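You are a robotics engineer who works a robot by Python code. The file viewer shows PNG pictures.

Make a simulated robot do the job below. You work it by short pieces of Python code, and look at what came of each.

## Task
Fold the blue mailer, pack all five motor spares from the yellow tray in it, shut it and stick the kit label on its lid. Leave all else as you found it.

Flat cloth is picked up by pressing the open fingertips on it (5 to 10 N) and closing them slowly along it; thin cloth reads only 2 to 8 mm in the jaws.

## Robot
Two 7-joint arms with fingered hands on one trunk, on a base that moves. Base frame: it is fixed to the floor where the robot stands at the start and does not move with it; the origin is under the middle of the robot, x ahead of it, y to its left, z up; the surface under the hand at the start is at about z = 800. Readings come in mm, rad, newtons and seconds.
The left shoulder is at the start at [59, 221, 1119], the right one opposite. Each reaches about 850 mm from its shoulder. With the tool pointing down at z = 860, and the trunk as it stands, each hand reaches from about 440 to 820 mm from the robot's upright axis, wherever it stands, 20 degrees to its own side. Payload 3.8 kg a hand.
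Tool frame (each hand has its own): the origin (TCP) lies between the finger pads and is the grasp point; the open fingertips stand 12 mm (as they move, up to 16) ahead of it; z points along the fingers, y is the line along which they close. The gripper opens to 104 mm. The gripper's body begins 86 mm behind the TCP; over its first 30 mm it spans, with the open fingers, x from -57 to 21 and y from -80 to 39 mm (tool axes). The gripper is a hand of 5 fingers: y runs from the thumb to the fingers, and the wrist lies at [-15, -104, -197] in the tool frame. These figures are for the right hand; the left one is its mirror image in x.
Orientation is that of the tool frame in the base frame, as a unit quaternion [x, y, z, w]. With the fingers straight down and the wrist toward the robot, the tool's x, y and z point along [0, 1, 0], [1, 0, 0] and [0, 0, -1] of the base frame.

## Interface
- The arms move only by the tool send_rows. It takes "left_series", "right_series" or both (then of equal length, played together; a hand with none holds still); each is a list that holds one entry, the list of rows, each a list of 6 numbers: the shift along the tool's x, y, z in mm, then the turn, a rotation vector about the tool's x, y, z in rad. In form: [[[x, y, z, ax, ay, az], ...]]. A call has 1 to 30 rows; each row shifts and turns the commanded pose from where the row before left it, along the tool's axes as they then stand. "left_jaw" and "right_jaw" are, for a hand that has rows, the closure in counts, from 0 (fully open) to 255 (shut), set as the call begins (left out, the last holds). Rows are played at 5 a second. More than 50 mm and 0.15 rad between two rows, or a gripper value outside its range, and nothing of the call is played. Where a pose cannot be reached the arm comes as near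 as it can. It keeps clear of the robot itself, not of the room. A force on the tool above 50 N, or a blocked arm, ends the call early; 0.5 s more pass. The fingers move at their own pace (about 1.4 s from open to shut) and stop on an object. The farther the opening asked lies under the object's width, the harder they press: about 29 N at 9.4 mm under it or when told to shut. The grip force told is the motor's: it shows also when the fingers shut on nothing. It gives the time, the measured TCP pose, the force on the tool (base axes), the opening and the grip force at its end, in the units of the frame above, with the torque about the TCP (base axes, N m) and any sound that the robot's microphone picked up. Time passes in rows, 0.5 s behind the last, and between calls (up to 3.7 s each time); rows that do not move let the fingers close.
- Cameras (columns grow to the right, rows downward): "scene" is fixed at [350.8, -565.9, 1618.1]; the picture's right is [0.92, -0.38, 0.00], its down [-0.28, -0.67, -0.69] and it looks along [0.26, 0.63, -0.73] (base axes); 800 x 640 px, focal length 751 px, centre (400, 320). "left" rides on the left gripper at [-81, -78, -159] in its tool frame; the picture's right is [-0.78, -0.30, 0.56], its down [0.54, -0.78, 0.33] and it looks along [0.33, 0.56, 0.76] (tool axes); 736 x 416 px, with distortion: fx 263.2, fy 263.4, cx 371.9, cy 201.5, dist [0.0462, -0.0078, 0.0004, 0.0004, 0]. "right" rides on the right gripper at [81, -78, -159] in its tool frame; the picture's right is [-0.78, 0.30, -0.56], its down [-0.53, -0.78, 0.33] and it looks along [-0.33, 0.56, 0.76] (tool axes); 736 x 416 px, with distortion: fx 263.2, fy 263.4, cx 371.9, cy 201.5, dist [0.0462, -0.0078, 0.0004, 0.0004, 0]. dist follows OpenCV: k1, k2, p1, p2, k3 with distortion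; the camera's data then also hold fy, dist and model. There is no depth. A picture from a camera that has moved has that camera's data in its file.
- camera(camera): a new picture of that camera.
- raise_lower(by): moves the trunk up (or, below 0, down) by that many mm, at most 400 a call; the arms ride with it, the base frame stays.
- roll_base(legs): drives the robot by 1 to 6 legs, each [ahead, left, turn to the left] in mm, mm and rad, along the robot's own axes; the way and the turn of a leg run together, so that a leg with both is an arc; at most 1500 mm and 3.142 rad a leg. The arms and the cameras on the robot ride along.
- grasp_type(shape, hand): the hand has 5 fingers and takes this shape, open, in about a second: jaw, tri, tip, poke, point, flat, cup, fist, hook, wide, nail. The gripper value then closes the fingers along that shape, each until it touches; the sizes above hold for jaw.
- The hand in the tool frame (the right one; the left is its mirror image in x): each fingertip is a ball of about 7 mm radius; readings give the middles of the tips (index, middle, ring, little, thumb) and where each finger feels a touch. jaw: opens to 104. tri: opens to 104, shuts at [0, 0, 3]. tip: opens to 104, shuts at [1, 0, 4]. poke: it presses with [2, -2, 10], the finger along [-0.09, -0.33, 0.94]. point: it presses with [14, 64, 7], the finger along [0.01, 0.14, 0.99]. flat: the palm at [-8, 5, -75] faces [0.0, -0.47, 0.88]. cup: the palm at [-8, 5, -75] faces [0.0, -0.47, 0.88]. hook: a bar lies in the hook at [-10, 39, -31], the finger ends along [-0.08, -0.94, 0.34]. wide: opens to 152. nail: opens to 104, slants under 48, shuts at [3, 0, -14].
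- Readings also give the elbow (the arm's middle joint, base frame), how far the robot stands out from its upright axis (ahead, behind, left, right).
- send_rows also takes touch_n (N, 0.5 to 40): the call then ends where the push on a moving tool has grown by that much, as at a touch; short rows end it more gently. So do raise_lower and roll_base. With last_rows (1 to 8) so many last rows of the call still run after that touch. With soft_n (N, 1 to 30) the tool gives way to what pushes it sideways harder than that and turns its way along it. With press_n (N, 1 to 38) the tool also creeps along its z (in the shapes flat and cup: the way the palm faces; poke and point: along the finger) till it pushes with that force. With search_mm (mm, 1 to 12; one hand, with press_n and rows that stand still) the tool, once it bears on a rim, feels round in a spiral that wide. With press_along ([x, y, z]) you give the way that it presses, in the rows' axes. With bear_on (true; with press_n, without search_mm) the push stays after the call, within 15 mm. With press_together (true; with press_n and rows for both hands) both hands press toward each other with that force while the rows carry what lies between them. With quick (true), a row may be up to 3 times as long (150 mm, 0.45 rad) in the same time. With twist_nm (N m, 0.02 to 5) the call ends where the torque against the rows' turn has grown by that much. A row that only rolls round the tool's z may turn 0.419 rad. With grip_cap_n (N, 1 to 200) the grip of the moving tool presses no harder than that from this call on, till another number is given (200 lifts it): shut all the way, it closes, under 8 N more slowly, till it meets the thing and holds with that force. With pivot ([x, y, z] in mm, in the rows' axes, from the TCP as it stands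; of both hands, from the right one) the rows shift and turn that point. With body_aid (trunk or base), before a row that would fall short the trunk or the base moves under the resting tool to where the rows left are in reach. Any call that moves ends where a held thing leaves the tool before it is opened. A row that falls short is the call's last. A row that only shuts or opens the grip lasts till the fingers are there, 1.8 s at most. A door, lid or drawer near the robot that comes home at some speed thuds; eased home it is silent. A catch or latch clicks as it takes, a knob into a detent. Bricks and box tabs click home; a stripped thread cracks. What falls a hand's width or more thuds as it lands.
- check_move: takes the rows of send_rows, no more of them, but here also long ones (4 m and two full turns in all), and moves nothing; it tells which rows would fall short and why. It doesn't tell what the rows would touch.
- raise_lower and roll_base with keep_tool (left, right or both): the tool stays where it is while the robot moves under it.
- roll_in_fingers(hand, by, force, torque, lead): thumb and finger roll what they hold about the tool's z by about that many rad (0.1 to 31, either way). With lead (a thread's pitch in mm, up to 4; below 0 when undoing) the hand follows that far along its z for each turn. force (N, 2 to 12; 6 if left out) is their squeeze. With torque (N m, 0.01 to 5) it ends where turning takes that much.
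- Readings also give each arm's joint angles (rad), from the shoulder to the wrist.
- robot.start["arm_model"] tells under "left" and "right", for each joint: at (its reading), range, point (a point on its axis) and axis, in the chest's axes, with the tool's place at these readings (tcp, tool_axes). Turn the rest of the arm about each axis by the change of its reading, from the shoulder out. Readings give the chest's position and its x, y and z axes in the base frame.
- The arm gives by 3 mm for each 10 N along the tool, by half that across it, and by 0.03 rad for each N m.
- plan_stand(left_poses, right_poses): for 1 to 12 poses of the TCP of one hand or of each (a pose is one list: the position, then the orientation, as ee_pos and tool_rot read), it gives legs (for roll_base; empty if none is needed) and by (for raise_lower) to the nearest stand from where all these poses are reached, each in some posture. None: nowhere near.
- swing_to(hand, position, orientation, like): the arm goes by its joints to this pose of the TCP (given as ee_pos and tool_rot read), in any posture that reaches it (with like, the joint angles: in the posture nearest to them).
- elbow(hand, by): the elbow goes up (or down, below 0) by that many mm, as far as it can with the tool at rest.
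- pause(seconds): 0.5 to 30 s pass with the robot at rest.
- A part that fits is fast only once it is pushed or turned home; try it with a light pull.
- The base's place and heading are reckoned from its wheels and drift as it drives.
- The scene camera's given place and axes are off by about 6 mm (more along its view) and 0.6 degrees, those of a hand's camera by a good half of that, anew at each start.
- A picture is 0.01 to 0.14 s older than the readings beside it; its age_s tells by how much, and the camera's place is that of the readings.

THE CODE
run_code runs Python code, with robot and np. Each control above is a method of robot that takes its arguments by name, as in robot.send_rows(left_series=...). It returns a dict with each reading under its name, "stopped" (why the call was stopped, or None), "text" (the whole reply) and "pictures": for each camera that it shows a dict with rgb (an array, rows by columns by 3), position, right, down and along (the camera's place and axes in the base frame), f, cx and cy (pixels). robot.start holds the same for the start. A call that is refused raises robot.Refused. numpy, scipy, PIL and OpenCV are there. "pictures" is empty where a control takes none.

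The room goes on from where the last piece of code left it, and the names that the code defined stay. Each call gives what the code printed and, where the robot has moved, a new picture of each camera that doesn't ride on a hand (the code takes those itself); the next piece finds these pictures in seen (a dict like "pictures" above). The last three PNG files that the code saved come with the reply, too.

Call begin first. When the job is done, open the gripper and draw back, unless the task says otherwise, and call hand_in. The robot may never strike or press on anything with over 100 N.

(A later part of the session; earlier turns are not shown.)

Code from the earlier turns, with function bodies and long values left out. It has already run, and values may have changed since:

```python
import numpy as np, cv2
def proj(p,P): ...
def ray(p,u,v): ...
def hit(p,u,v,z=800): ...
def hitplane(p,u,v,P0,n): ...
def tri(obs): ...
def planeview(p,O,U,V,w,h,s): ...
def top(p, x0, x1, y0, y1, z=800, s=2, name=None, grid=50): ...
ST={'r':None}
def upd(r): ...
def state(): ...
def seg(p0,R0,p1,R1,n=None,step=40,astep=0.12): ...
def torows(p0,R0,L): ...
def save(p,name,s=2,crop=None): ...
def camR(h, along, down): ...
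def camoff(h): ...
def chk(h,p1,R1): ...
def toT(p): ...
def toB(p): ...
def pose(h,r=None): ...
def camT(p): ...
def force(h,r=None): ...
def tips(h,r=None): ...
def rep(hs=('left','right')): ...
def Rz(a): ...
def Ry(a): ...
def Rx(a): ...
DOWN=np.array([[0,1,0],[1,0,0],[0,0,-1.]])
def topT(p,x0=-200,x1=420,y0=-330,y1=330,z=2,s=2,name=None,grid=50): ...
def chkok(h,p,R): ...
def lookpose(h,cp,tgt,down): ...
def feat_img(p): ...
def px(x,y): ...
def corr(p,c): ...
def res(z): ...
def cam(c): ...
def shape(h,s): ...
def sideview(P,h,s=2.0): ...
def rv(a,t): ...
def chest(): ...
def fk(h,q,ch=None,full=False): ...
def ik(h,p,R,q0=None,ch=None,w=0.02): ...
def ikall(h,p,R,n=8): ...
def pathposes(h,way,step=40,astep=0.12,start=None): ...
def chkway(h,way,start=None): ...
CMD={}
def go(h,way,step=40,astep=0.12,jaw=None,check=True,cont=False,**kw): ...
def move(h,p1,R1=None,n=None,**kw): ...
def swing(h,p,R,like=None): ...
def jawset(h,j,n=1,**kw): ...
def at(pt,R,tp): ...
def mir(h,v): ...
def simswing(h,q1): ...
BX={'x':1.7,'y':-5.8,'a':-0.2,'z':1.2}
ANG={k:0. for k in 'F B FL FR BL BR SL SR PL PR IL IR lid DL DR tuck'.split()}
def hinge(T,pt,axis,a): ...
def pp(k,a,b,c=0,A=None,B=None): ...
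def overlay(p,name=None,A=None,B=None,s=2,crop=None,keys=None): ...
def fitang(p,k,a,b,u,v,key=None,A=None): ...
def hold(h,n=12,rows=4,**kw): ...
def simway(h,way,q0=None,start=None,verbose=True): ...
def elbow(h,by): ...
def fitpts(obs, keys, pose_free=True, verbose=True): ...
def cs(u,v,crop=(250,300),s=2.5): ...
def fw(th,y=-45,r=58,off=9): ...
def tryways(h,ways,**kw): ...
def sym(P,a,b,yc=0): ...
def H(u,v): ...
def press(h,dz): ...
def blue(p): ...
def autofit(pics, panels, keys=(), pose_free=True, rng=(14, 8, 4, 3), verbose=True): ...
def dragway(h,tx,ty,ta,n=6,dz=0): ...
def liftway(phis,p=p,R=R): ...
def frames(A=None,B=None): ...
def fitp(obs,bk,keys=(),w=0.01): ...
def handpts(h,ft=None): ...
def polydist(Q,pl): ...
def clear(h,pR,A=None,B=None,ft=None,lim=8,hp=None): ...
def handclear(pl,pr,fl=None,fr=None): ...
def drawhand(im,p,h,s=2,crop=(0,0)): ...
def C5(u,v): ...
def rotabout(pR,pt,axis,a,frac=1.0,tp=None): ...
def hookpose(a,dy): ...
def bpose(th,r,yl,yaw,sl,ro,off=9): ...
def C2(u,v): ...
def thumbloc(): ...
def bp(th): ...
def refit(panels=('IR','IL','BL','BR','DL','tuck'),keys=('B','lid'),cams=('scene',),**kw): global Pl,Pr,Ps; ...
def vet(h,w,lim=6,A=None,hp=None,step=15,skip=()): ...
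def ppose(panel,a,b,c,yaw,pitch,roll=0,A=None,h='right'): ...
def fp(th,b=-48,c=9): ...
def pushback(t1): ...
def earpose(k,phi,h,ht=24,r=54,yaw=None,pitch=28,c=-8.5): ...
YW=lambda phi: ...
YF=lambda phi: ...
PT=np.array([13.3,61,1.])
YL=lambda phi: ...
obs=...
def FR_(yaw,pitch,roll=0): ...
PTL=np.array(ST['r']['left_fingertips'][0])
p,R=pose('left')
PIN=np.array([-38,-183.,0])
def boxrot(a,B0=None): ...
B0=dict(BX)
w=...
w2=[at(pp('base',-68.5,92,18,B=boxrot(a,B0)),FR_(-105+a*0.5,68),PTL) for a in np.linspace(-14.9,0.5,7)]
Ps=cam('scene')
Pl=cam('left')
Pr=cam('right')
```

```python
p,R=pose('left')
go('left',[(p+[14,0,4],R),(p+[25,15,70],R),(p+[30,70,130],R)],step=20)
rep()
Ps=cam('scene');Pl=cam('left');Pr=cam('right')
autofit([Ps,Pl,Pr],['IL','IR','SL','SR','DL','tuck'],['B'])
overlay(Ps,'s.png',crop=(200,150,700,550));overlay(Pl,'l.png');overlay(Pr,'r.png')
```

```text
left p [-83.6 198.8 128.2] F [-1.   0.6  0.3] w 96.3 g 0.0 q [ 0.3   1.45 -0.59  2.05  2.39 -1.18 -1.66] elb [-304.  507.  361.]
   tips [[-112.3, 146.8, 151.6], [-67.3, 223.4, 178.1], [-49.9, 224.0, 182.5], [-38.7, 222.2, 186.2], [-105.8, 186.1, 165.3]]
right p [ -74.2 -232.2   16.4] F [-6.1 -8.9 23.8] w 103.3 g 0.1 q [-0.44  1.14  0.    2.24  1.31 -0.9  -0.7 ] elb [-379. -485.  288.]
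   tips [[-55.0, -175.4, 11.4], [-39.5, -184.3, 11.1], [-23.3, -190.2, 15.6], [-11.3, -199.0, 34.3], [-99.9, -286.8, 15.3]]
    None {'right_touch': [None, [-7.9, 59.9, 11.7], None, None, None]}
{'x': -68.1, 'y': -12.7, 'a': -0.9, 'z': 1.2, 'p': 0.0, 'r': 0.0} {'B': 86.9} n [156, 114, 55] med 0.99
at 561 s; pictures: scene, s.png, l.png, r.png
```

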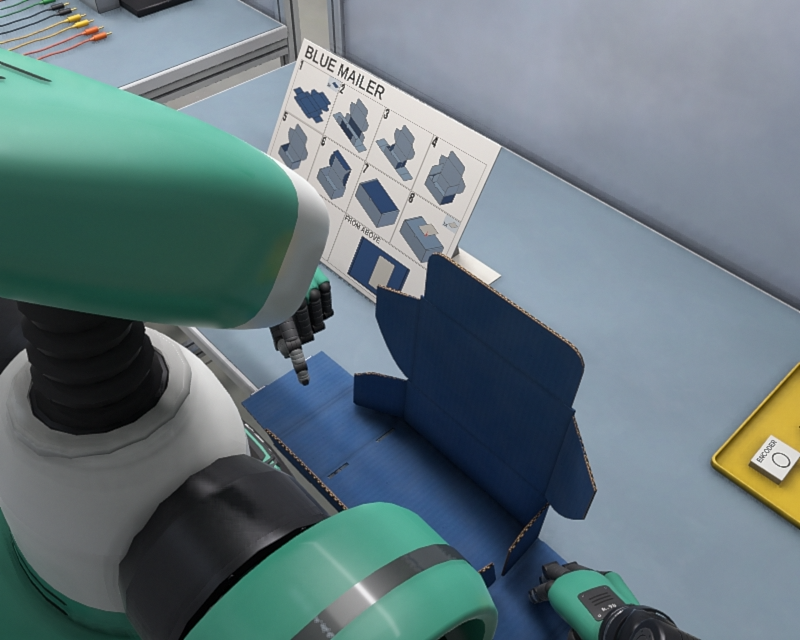

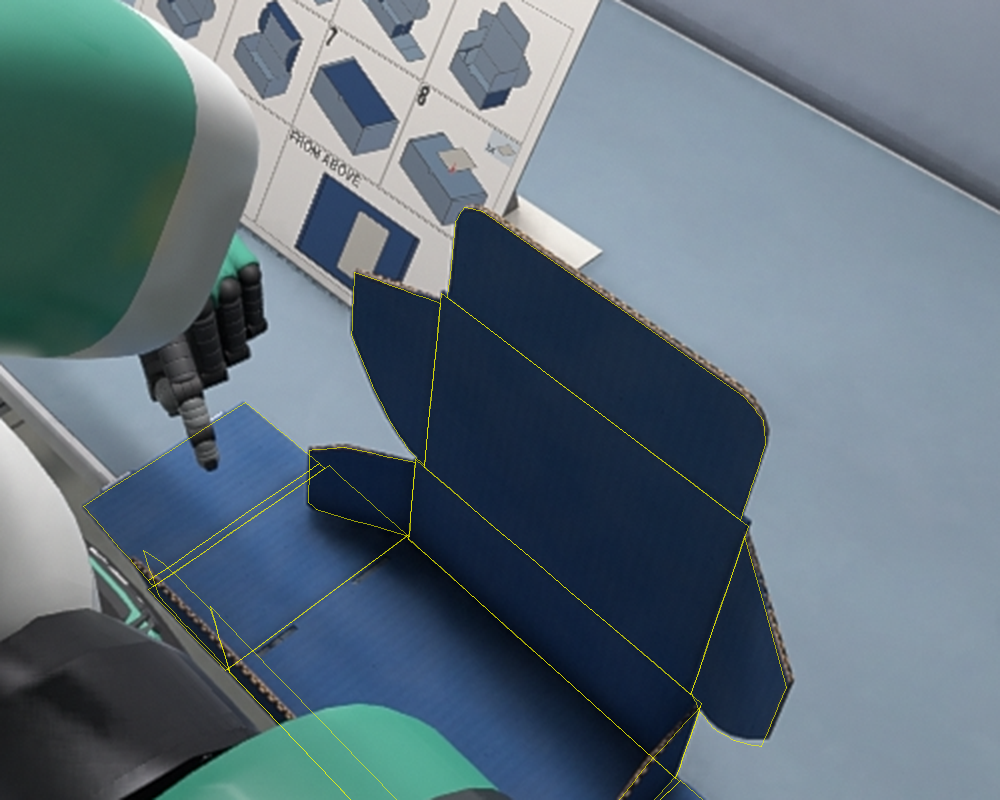

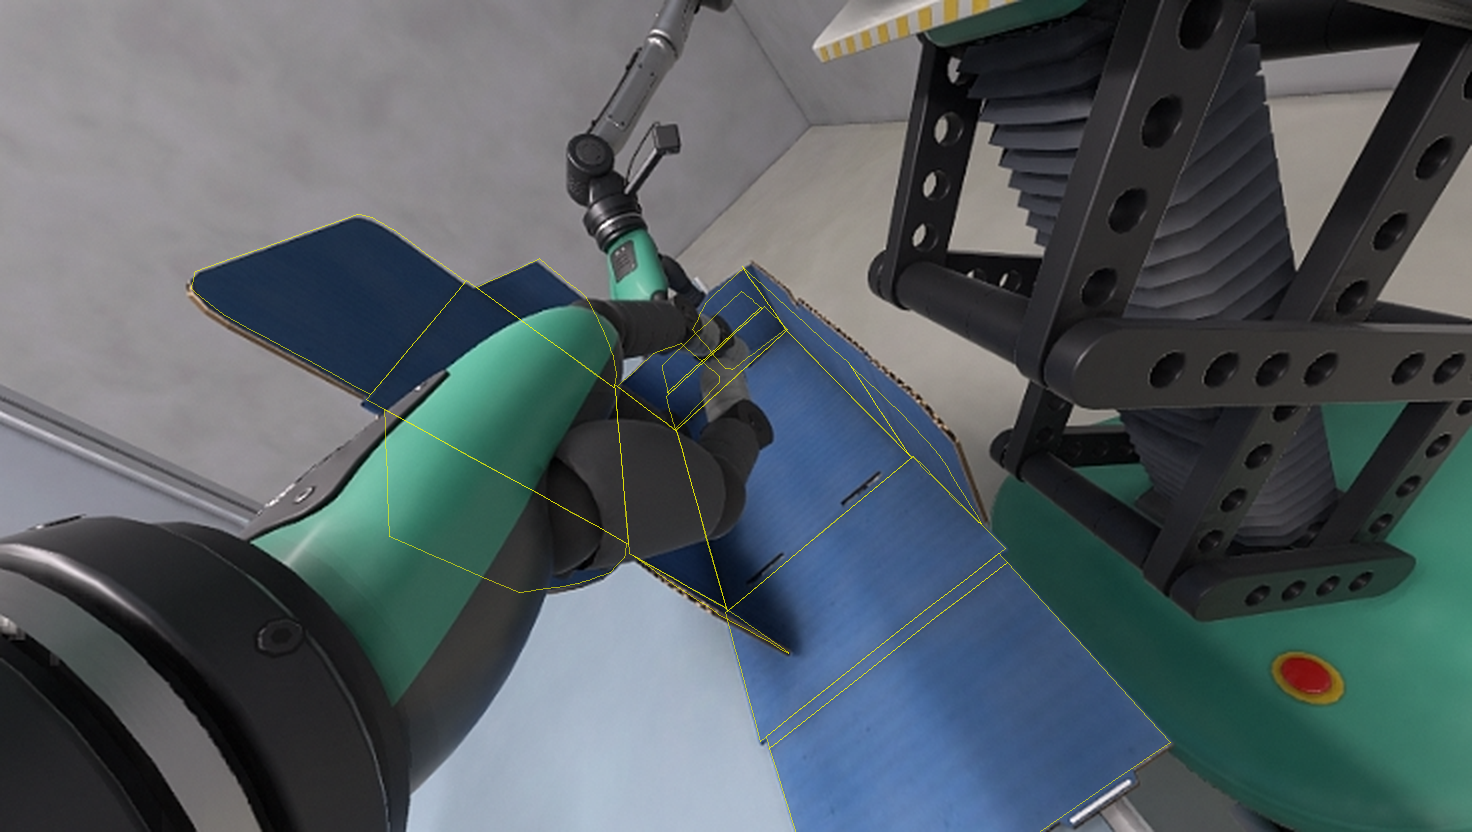

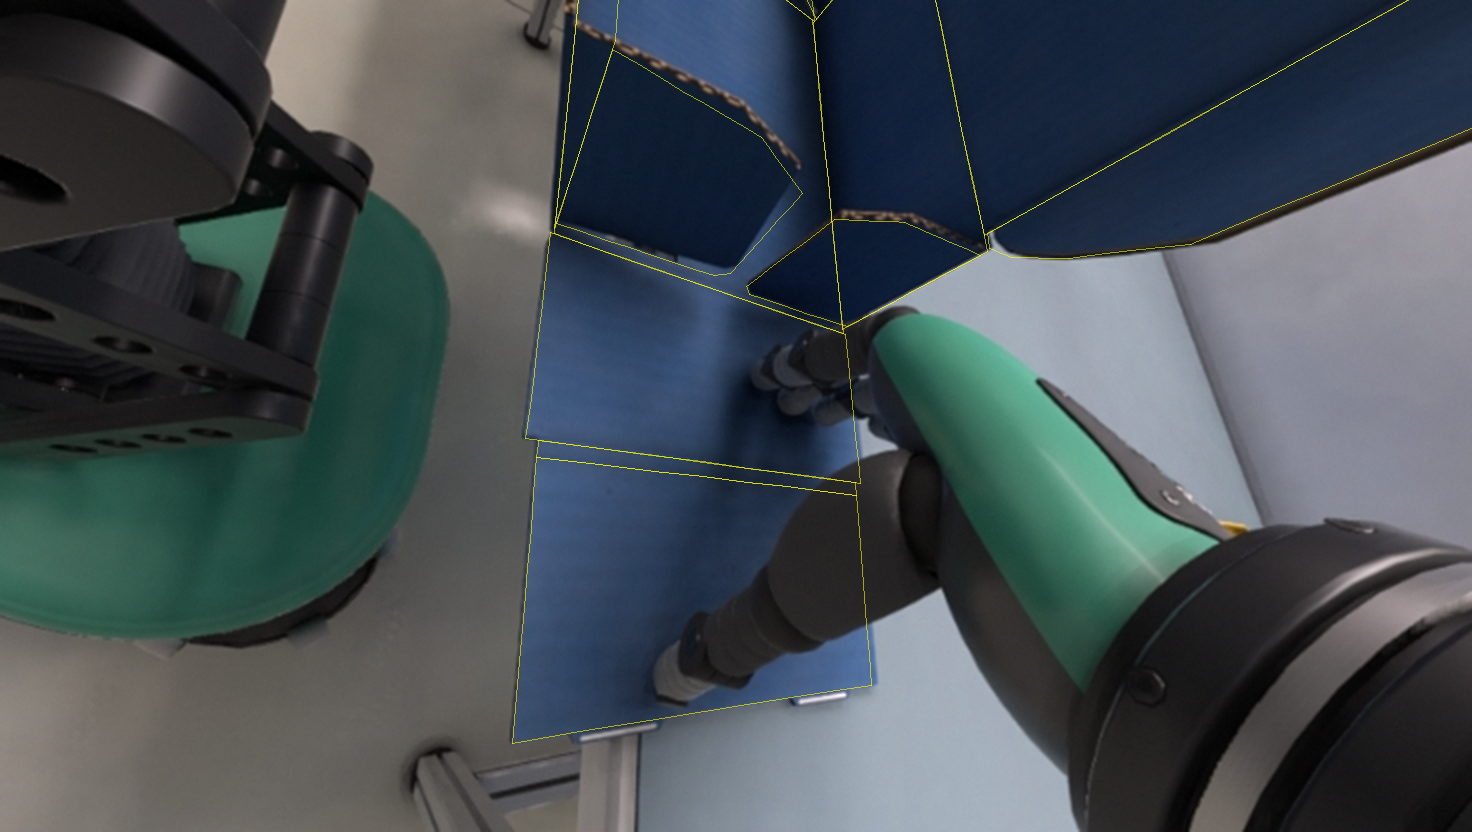

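```python
obs=[(Ps,'FL',-62,72.5,*cs(133,560,(200,150),2)),(Pr,'FR',-62,-72.5,*H(799,167)),(Pr,'FR',-79,0,*H(570,14)),(Pl,'F',-81.5,-118,*H(752,263)),(Pl,'FL',-62,72.5,*H(957,440))]
fitp(obs,[],['F','FR','FL'])
RH=Rz(90)@DOWN@Rx(-2.5)
hp=pp('base',-2,-38,0);
pr,Rr=pose('right')
w=[(pr+[0,0,30],Rr),(pr+[-10,-10,115],Rr),(np.r_[hp[:2],125]+[-12,-60,0],RH),(np.r_[hp[:2],110]+[-5,0,0],RH),(np.r_[hp[:2],22],RH)]
print(vet('right',w,lim=8))
print(clear('right',(np.r_[hp[:2],13],RH),lim=15),handclear(pose('left'),w[-2]))
```

```text
{'x': -68.1, 'y': -12.7, 'a': -0.9, 'z': 1.2, 'p': 0.0, 'r': 0.0} {'F': 76.5, 'FR': 86.9, 'FL': -0.6} res [0.9 1.8 8.  1.9 1.7]
   [ -84. -228.  131.] {'ring-DR': 2, 'lit-DR': -2}
   [ -84. -213.  130.] {'lit-DR': -4}
   [ -84. -198.  129.] {'palm-DR': 4, 'lit-DR': 2}
   [ -84. -184.  129.] {'palm-DR': 5}
   [-72. -51.  37.] {'cuff-DR': 3}
   [-71. -51.  22.] {'thb-base': 7, 'cuff-DR': -3}
False
{'mid-base': 2, 'idx-base': 2, 'thb-base': -2, 'ring-base': 6, 'cuff-DR': -4, 'thb-SR': 15, 'mid-table': 4, 'idx-table': 5, 'thb-table': 0, 'ring-table': 9} 126
at 561 s; pictures: scene
```

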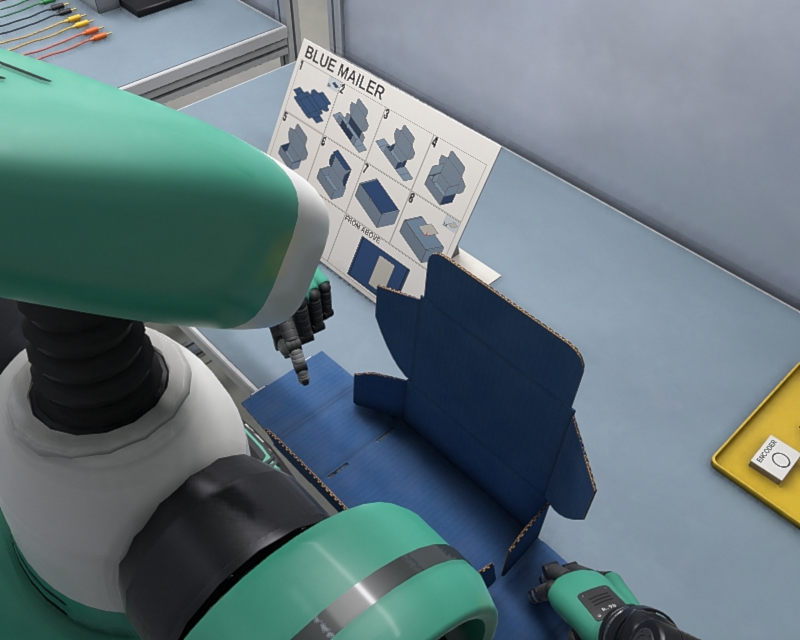

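```python
RH=Rz(78)@DOWN@Rx(-1.5)
hp=pp('base',-12,-38,0);
w=[(pr+[0,0,30],Rr),(pr+[-30,-5,115],Rr),(np.r_[hp[:2],125]+[-25,-70,0],RH),(np.r_[hp[:2],110]+[-8,0,0],RH),(np.r_[hp[:2],24],RH)]
ok=vet('right',w,lim=7);print(ok)
print(clear('right',(np.r_[hp[:2],13],RH),lim=15),handclear(pose('left'),w[-2]))
if ok:
    go('right',w,step=35)
    go('right',[(np.r_[hp[:2],8],RH)],step=4,touch_n=3);rep('right')
```

```text
right hand would fall short: row 5 (row 5: joint 4 at its end (1 is at the shoulder); short by 11.0 mm and 0.017 rad; another posture of the arm reaches the last pose; with body_aid the robot looks for a place from which the rows are in reach)
False
{'mid-base': 1, 'idx-base': 1, 'thb-base': -1, 'ring-base': 5, 'mid-table': 3, 'idx-table': 4, 'thb-table': 1, 'ring-table': 8} 128
at 561 s; pictures: scene
```

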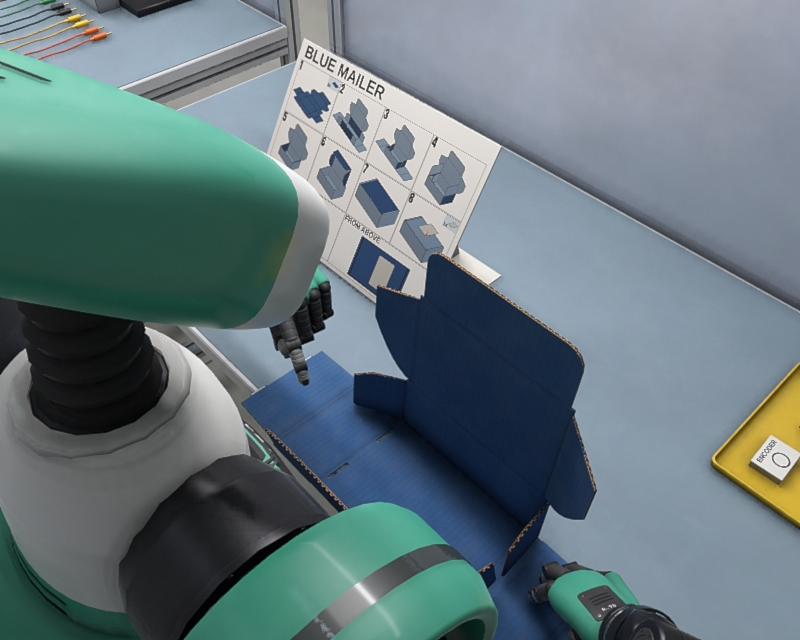

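```python
for yaw,tilt,dx in[(85,0,-22),(90,10,-22),(90,20,-22),(85,20,-20)]:
    R1=Rz(yaw)@Ry(-tilt)@DOWN
    w=[(pr+[0,0,30],Rr),(np.array([-75+dx,-235,118]),R1),(np.array([-75+dx,-130,118]),R1),(np.r_[hp[:2],105]+[-8,0,0],R1),(np.r_[hp[:2],24],RH)]
    ok=vet('right',w,lim=7);print(yaw,tilt,ok)
    if ok: break
if ok:
    go('right',w,step=35)
    go('right',[(np.r_[hp[:2],8],RH)],step=4,touch_n=3);rep('right')
```

```text
85 0 True
STOP right stopped in row 2 (right hand): the force on the tool changed by as much as was asked; the commanded pose now lies on the row's line, as far along as the tool got
right p [-82.5 -50.6  13.5] F [-0.4 -0.7  3.2] w 103.9 g 0.1 q [ 0.2   0.77 -0.73  2.22  0.94 -1.1  -0.47] elb [-295. -412.  190.]
   tips [[-76.5, 9.2, 11.5], [-59.9, 5.2, 10.1], [-42.3, 1.7, 15.0], [-28.4, -5.1, 33.3], [-94.5, -109.3, 10.0]]
    stopped in row 2 (right hand): the force on the tool changed by as much as was asked; the commanded pose now lies on the row's line, as far along as the tool got {'right_touch': [None, [-11.2, 61.4, 12.2], None, None, None]}
at 565 s; pictures: scene
```

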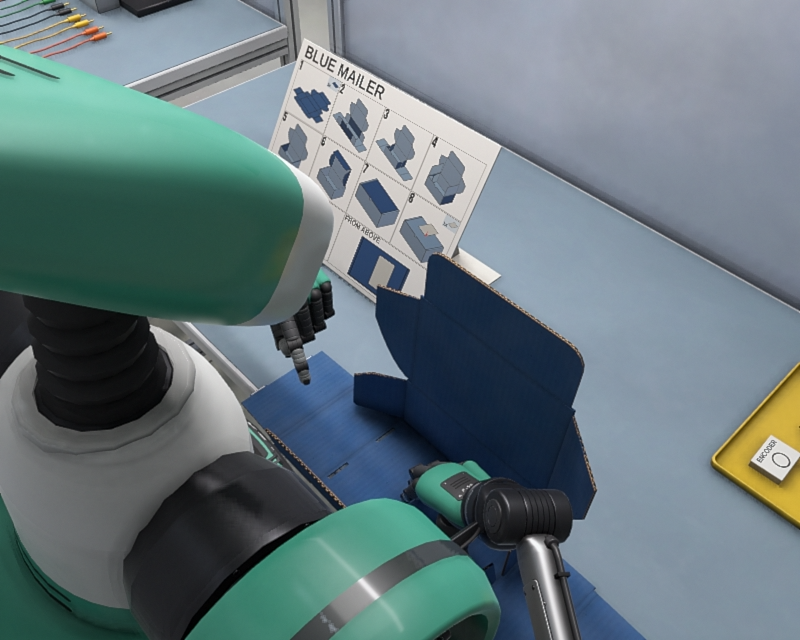

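```python
RH=Rz(78)@DOWN@Rx(-2.5)
go('right',[(np.r_[hp[:2],3],RH)],step=3,check=False);rep('right')
import dis
for phi in(10,30,60,90,122):
    pR=earpose('BL',phi,'left');print(phi,(pR[0]+pR[1]@PTL).round(),pR[1][:,2].round(2),pR[1][:,1].round(2),clear('left',pR,A={'BL':max(phi,29)},lim=8),ik('left',*pR)[1:],handclear(pR,pose('right')))
for phi in(-12,30,60,90,122):
    pR=earpose('FL',phi,'left');print(phi,(pR[0]+pR[1]@PTL).round(),pR[1][:,2].round(2),pR[1][:,1].round(2),clear('left',pR,A={'FL':max(phi,0),'BL':87},lim=8),ik('left',*pR)[1:],handclear(pR,pose('right')))
```

```text
right p [-80.2 -48.2  12.6] F [-3.1 -1.7 21.2] w 103.4 g 0.0 q [ 0.2   0.78 -0.73  2.21  0.96 -1.07 -0.5 ] elb [-301. -415.  189.]
   tips [[-74.4, 11.7, 11.8], [-59.8, 5.9, 11.7], [-40.2, 4.2, 15.6], [-26.5, -2.9, 33.9], [-92.7, -107.5, 8.6]]
    None {'right_touch': [None, [-10.6, 60.3, 10.8], None, None, [0.6, -63.2, 5.7]]}
10 [ 11. 158.  27.] [-0.01 -0.47 -0.88] [-0.01 -0.88  0.47] {} (np.float64(0.034216306194511506), np.float64(0.6067399939034548)) 144
30 [ -7. 154.  28.] [-0.01 -0.47 -0.88] [-0.01 -0.88  0.47] {'idx-BL': -1} (np.float64(0.031897024238767925), np.float64(0.6307299838660316)) 133
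60 [-31. 138.  29.] [-0.01 -0.47 -0.88] [-0.01 -0.88  0.47] {'idx-BL': -1} (np.float64(0.050184202852535754), np.float64(0.7021993099008554)) 111
90 [-42. 112.  30.] [-0.01 -0.47 -0.88] [-0.01 -0.88  0.47] {'idx-BL': -1} (np.float64(0.02329494038082857), np.float64(0.7269821239775907)) 84
122 [-39.  82.  30.] [-0.01 -0.47 -0.88] [-0.01 -0.88  0.47] {'idx-BL': -1} (np.float64(0.04756193374523593), np.float64(0.7899649554101744)) 55
-12 [-167.  157.   22.] [-0.01 -0.47 -0.88] [-0.01 -0.88  0.47] {'idx-FL': 1} (np.float64(0.036074611292993324), np.float64(0.5616239216457303)) 158
30 [-129.  156.   31.] [-0.01 -0.47 -0.88] [-0.01 -0.88  0.47] {'idx-FL': 0} (np.float64(0.11471806122162673), np.float64(0.624373160037184)) 141
60 [-107.  139.   36.] [-0.01 -0.47 -0.88] [-0.01 -0.88  0.47] {'idx-FL': -1} (np.float64(0.0939886814949651), np.float64(0.6375241226218877)) 119
90 [-96. 113.  39.] [-0.01 -0.47 -0.88] [-0.01 -0.88  0.47] {'idx-FL': -1} (np.float64(0.07846802893000424), np.float64(0.6203887591902082)) 91
122 [-100.   83.   38.] [-0.01 -0.47 -0.88] [-0.01 -0.88  0.47] {'idx-FL': -1} (np.float64(0.060789693309083945), np.float64(0.5737824756954968)) 65
at 566 s; pictures: scene
```

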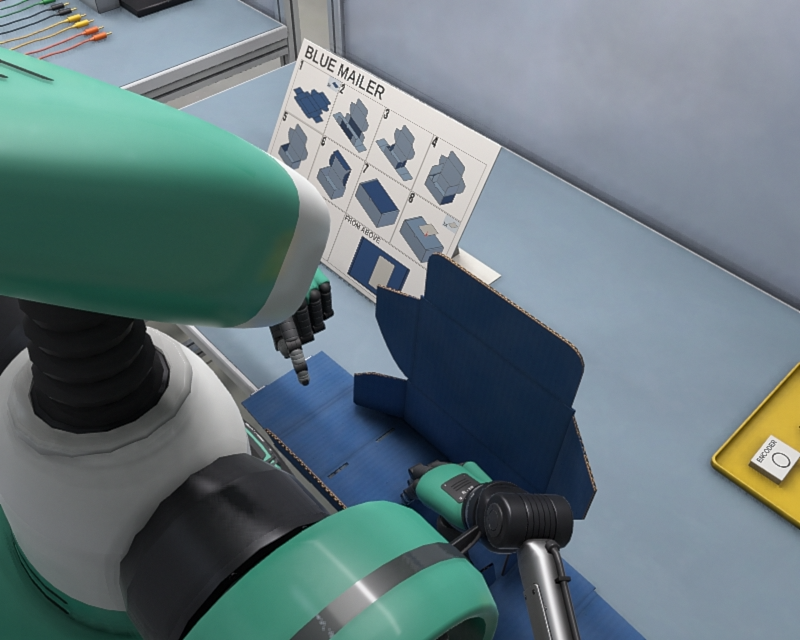

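```python
e0=earpose('BL',14,'left')
w=[(pose('left')[0]+[20,80,-40],e0[1]),(e0[0]+[0,95,20],e0[1]),(e0[0]+[0,50,0],e0[1]),e0]
ok=vet('left',w,lim=6);print(ok)
if ok:
    go('left',w,step=35)
    go('left',[earpose('BL',phi,'left') for phi in range(24,123,7)],cont=True,step=10);rep()
    ANG['BL']=122
    Ps=cam('scene');Pl=cam('left');Pr=cam('right')
    overlay(Ps,'s.png',crop=(200,150,700,550));overlay(Pl,'l.png');overlay(Pr,'r.png')
```

```text
True
left p [-24.  137.8  -1.1] F [0.4 0.6 0.6] w 0.0 g 0.1 q [ 0.34  1.04 -0.78  1.72  2.22 -0.96 -1.7 ] elb [-272.  462.  251.]
   tips [[-38.3, 82.1, 28.0], [-14.1, 170.4, 45.8], [2.6, 175.6, 49.8], [14.0, 176.9, 53.3], [-42.4, 123.8, 37.6]]
right p [-81.3 -48.9  11.1] F [-3.  -3.9 20. ] w 96.5 g 0.1 q [ 0.2   0.78 -0.73  2.22  0.95 -1.08 -0.49] elb [-296. -415.  191.]
   tips [[-75.4, 10.9, 10.0], [-58.0, 7.7, 9.6], [-41.2, 3.4, 13.8], [-27.5, -3.6, 32.1], [-94.4, -109.0, 8.6]]
    None {'left_touch': [[-9.7, 69.3, 5.0], None, None, None, None], 'right_touch': [None, [-9.7, 63.1, 10.9], None, None, [3.1, -66.9, 7.6]]}
at 573 s; pictures: scene, s.png, l.png, r.png
```

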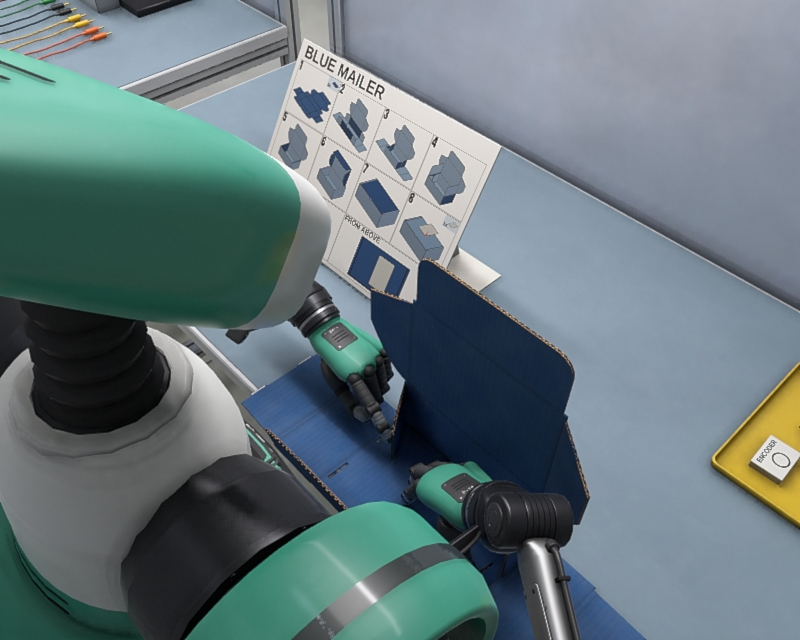

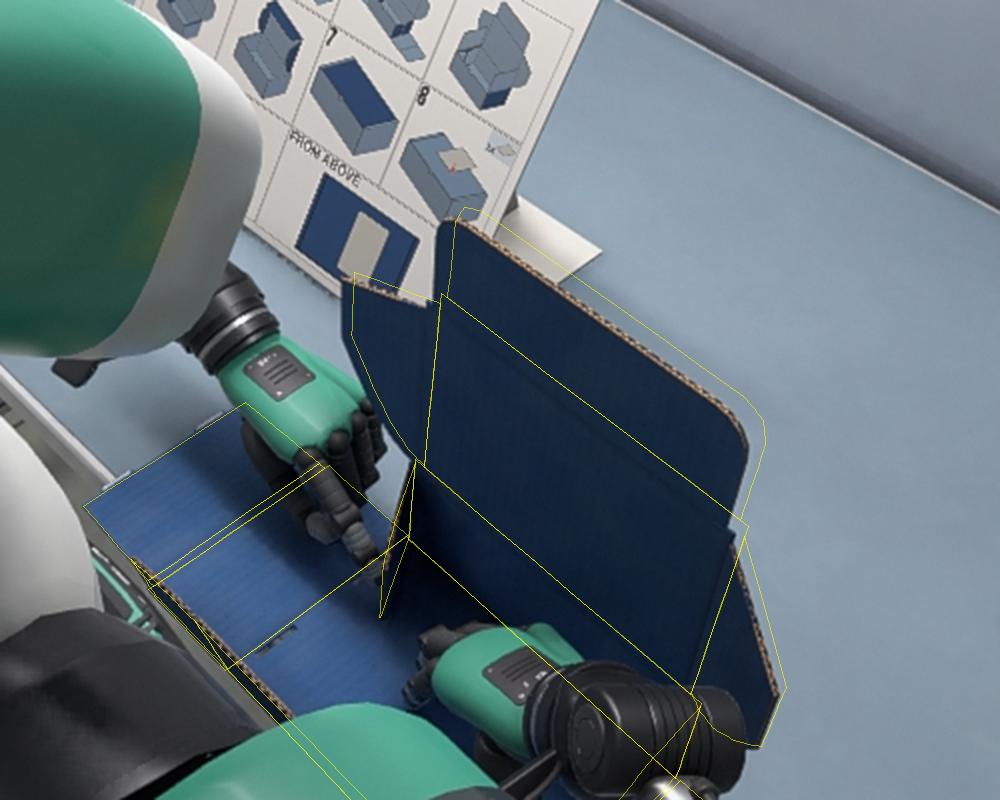

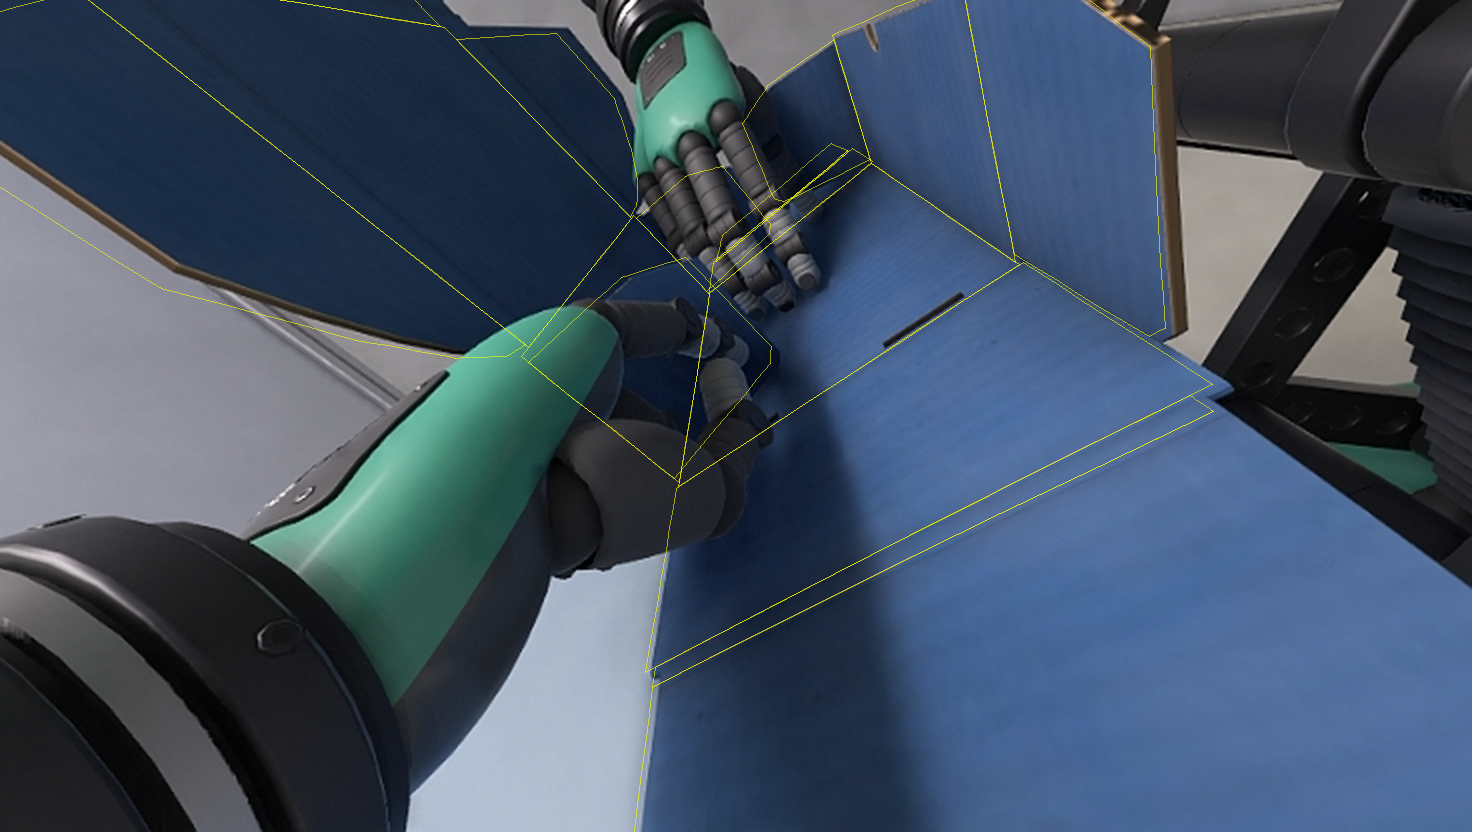

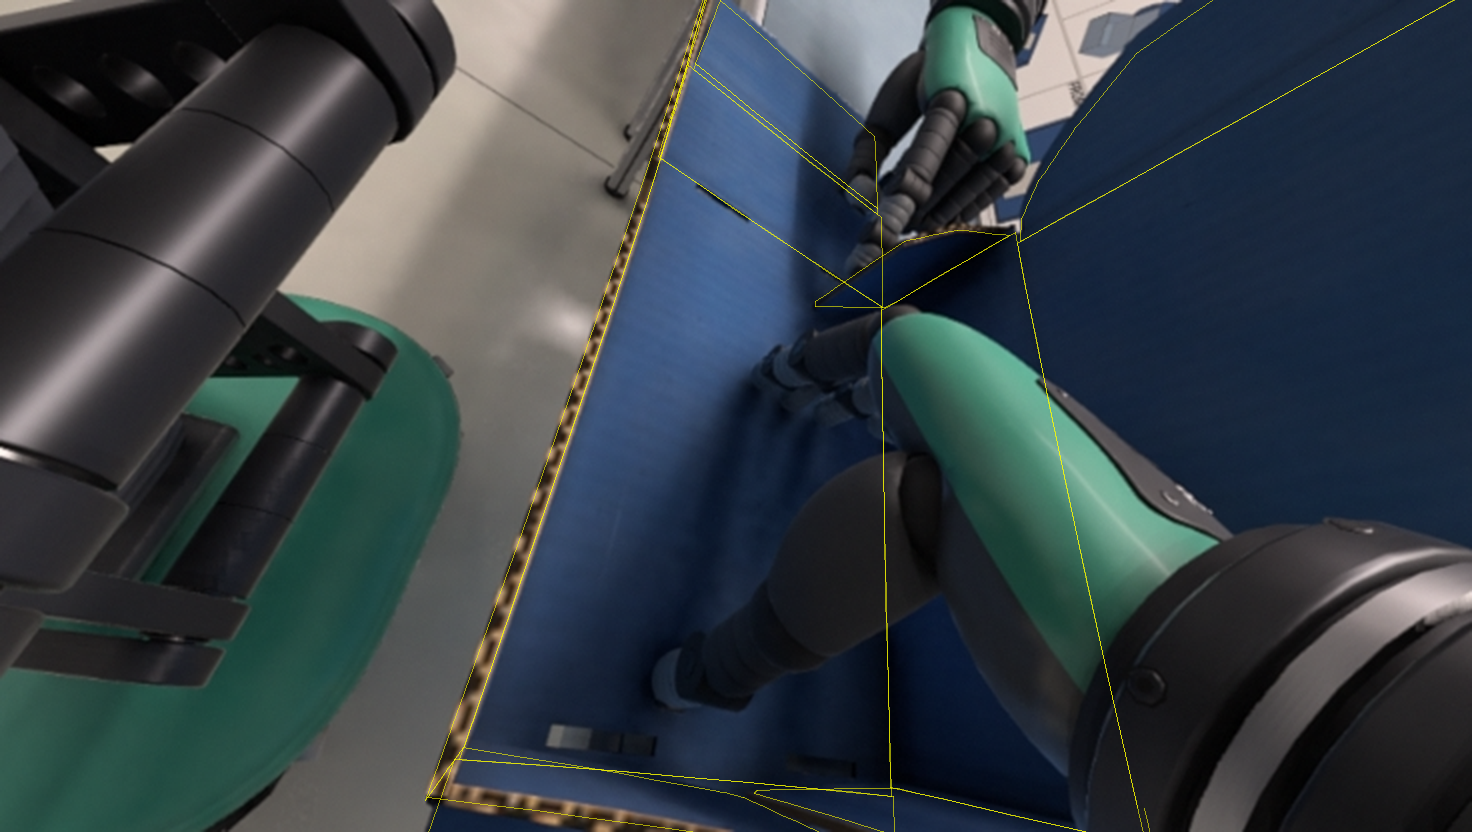

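```python
go('left',[earpose('BL',phi,'left') for phi in (110,98,86,74,62)],cont=True,step=12)
p,R=CMD['left'];go('left',[(p+[-10,70,20],R)],cont=True)
ANG.update(BL=87,B=89.5)
Ps=cam('scene');Pl=cam('left');Pr=cam('right')
autofit([Ps,Pl,Pr],['IL','SL','DL','tuck','BL'],['B','BL'])
overlay(Ps,'s.png',crop=(200,150,700,550));overlay(Pl,'l.png');overlay(Pr,'r.png')
for yaw in(-90,-75,-60,-45):
  for pitch in(45,62):
    out=[]
    for f in(72,93):
        pR=at(pp('F',-55,100,-8.5,A={'F':f}),FR_(yaw,pitch),PTL);out.append((clear('left',pR,A={'F':max(f,77)},lim=6),np.round(ik('left',*pR)[1:],2),(pR[0]+pR[1]@camoff('left')).round()))
    print(yaw,pitch,out)
```

```text
{'x': -68.7, 'y': -13.3, 'a': -0.9, 'z': 1.2, 'p': 0.0, 'r': 0.0} {'B': 89.5, 'BL': 91.2} n [161, 98, 67] med 0.6
-90 45 [({'idx-F': 0, 'mid-FL': -5, 'idx-FL': -8, 'palm-FL': 1, 'thb-FL': 2}, array([0.03, 0.62]), array([-236.,  300.,   64.])), ({'idx-F': -2, 'mid-FL': 3, 'idx-FL': -5, 'palm-FL': 5, 'thb-FL': -7}, array([0.03, 0.64]), array([-217.,  300.,   70.]))]
-90 62 [({'idx-F': -2, 'mid-FL': 0, 'idx-FL': -6, 'thb-FL': -3}, array([0.1 , 0.36]), array([-236.,  287.,  125.])), ({'idx-F': -2, 'mid-FL': 3, 'idx-FL': -3, 'thb-FL': -4}, array([0.08, 0.39]), array([-217.,  287.,  131.]))]
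-75 45 [({'idx-F': 5, 'mid-FL': -9, 'idx-FL': 5, 'palm-FL': 2, 'ring-FL': -9, 'lit-FL': 2}, array([0.09, 0.44]), array([-289.,  276.,   64.])), ({'idx-F': 1, 'mid-FL': -11, 'idx-FL': 3, 'palm-FL': 5, 'ring-FL': -1}, array([0.04, 0.5 ]), array([-269.,  275.,   70.]))]
-75 62 [({'idx-F': 3, 'mid-FL': -11, 'idx-FL': 1, 'ring-FL': -5}, array([1.094e+01, 1.000e-02]), array([-285.,  263.,  125.])), ({'idx-F': 1, 'mid-FL': -11, 'idx-FL': 3, 'ring-FL': -2}, array([0.08, 0.25]), array([-266.,  263.,  131.]))]
-60 45 [({'idx-F': 6, 'ring-FL': -3, 'lit-FL': -11}, array([0.07, 0.27]), array([-333.,  238.,   64.])), ({'idx-F': 1, 'mid-FL': 3, 'ring-FL': -7, 'lit-FL': -10}, array([0.06, 0.32]), array([-314.,  238.,   70.]))]
-60 62 [({'idx-F': 5, 'mid-FL': 3, 'ring-FL': -7, 'lit-FL': -4}, array([3.455e+01, 1.000e-02]), array([-327.,  227.,  125.])), ({'idx-F': 1, 'mid-FL': 3, 'ring-FL': -7, 'lit-FL': 0}, array([3.023e+01, 1.000e-02]), array([-307.,  227.,  131.]))]
-45 45 [({'idx-F': 6}, array([0.12, 0.09]), array([-366.,  191.,   64.])), ({'idx-F': 1}, array([0.11, 0.14]), array([-347.,  190.,   70.]))]
-45 62 [({'idx-F': 6}, array([4.805e+01, 1.000e-02]), array([-357.,  181.,  125.])), ({'idx-F': 1}, array([0.2 , 0.02]), array([-338.,  181.,  131.]))]
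at 579 s; pictures: scene, s.png, l.png, r.png
```

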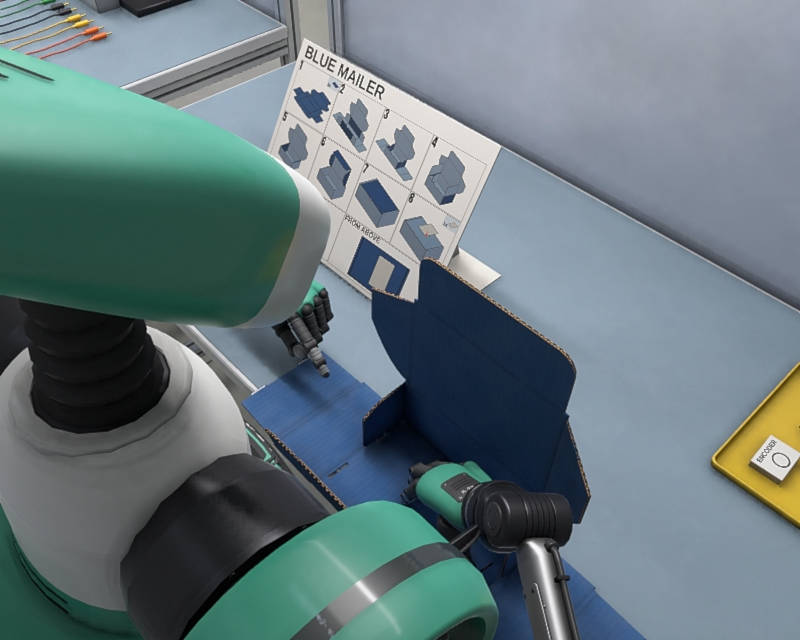

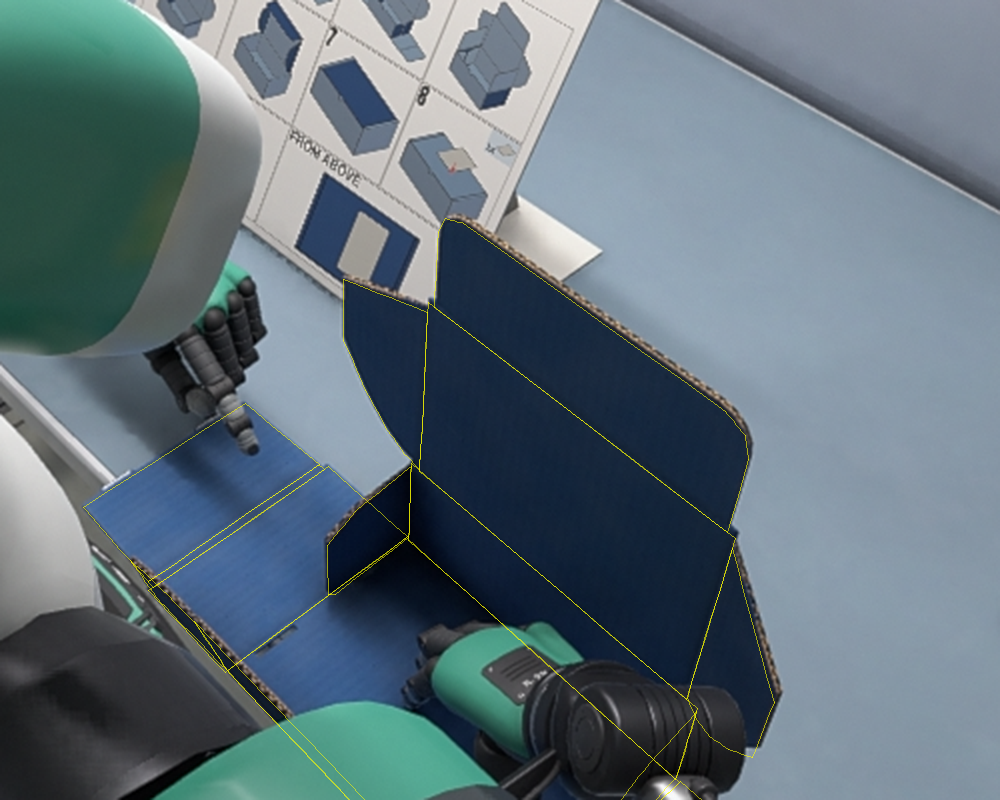

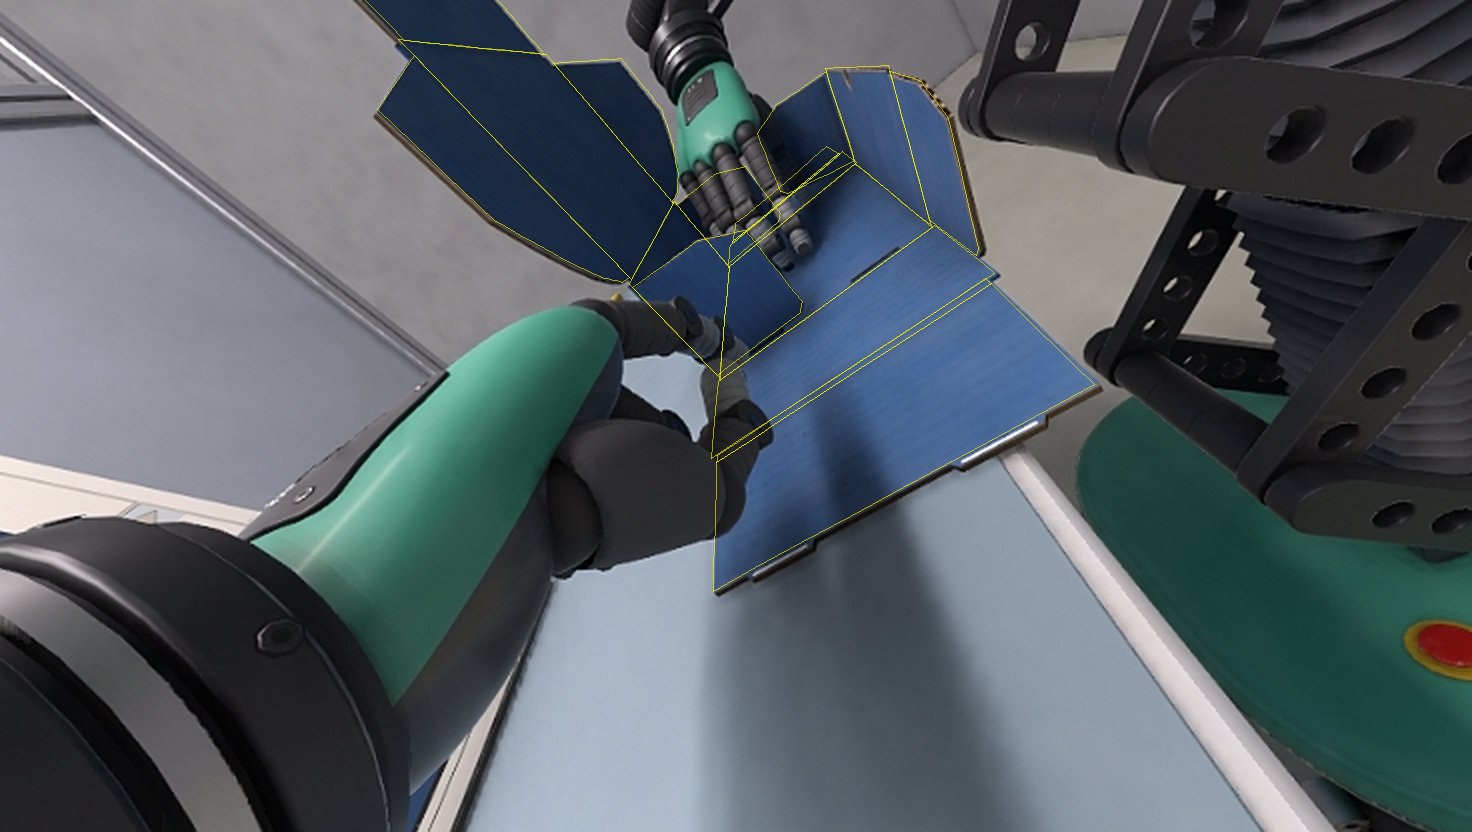

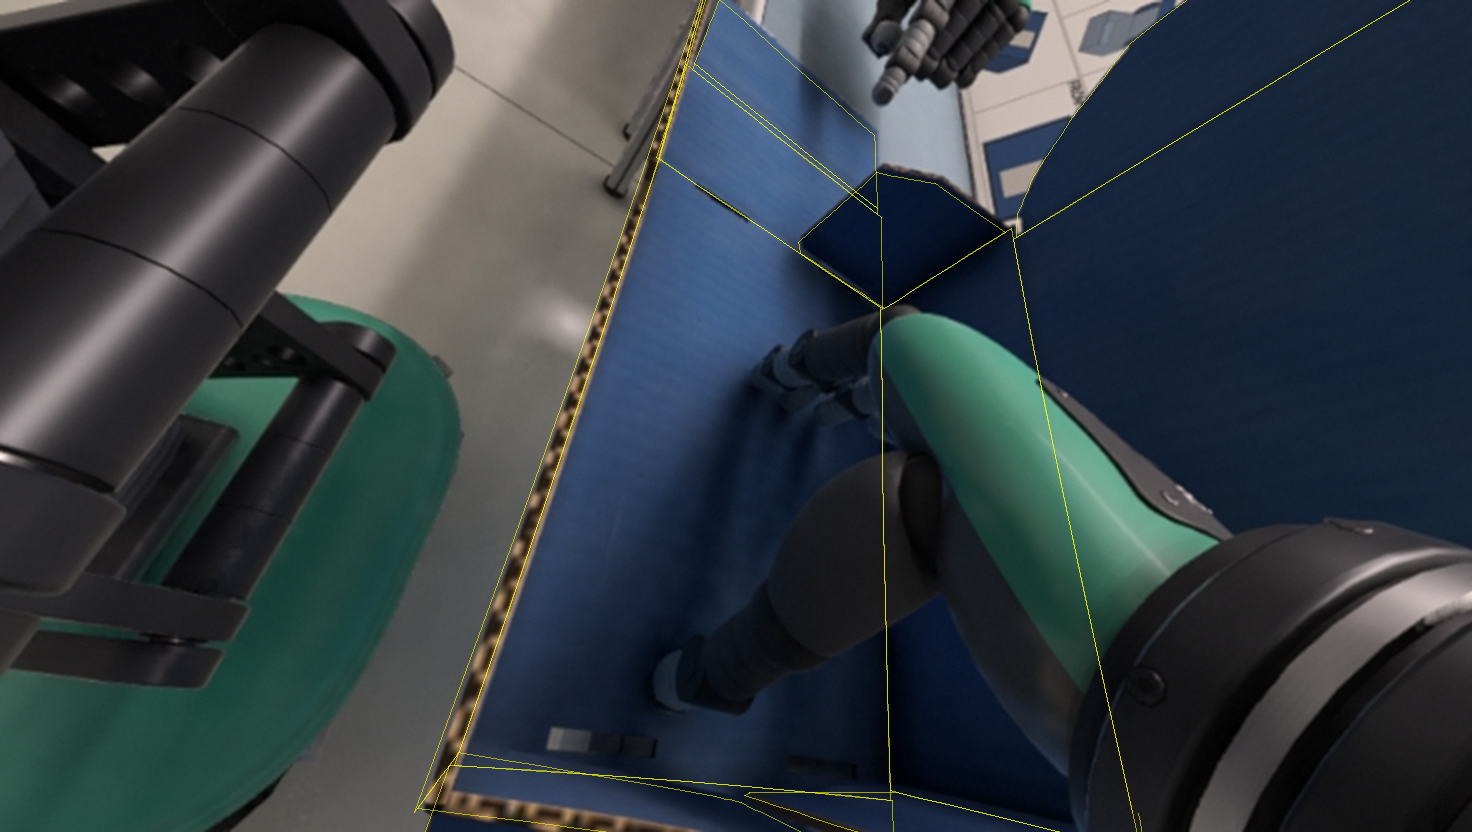

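```python
ANG['F']=77.5
e0=earpose('FL',-16,'left',ht=48)
w=[(pose('left')[0]+[-30,60,10],e0[1]),(e0[0]+[0,85,5],e0[1]),(e0[0]+[0,40,0],e0[1]),e0]
ok=vet('left',w,lim=5);print(ok)
w2=[]
for phi in range(-6,121,7):
    ANG['F']=float(np.interp(phi,[-6,30],[77.5,86]));w2.append(earpose('FL',phi,'left',ht=float(np.interp(phi,[30,80],[48,30]))))
ANG['F']=77.5
print(chkway('left',w+w2[::3]))
if ok:
    go('left',w,step=35)
    go('left',w2[:8],cont=True,step=10);rep()
    ANG.update(F=86,FL=43)
    Ps=cam('scene');Pl=cam('left');Pr=cam('right')
    overlay(Ps,'s.png',crop=(200,150,700,550));overlay(Pl,'l.png');overlay(Pr,'r.png')
```

```text
True
(True, 'every row is in reach')
left p [-103.6  204.    18.7] F [-2.2  1.4  0.3] w 0.0 g 0.0 q [ 0.57  1.48 -1.28  1.92  2.7  -0.86 -2.12] elb [-302.  510.  363.]
   tips [[-118.3, 148.5, 49.6], [-94.0, 236.7, 65.6], [-77.4, 242.1, 69.5], [-66.1, 243.5, 73.1], [-122.0, 189.9, 57.4]]
right p [-81.  -49.   11.5] F [-1.  -3.4 23.1] w 94.8 g 0.1 q [ 0.2   0.77 -0.74  2.21  0.94 -1.09 -0.49] elb [-295. -413.  187.]
   tips [[-75.4, 10.8, 10.0], [-59.0, 6.0, 8.9], [-41.1, 3.5, 13.9], [-27.5, -3.4, 32.4], [-92.6, -105.8, 9.3]]
    None {'left_touch': [[-11.3, 70.2, 4.9], None, None, None, None], 'right_touch': [None, [-9.5, 61.2, 12.2], None, None, [3.1, -65.2, 8.1]]}
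at 586 s; pictures: scene, s.png, l.png, r.png
```

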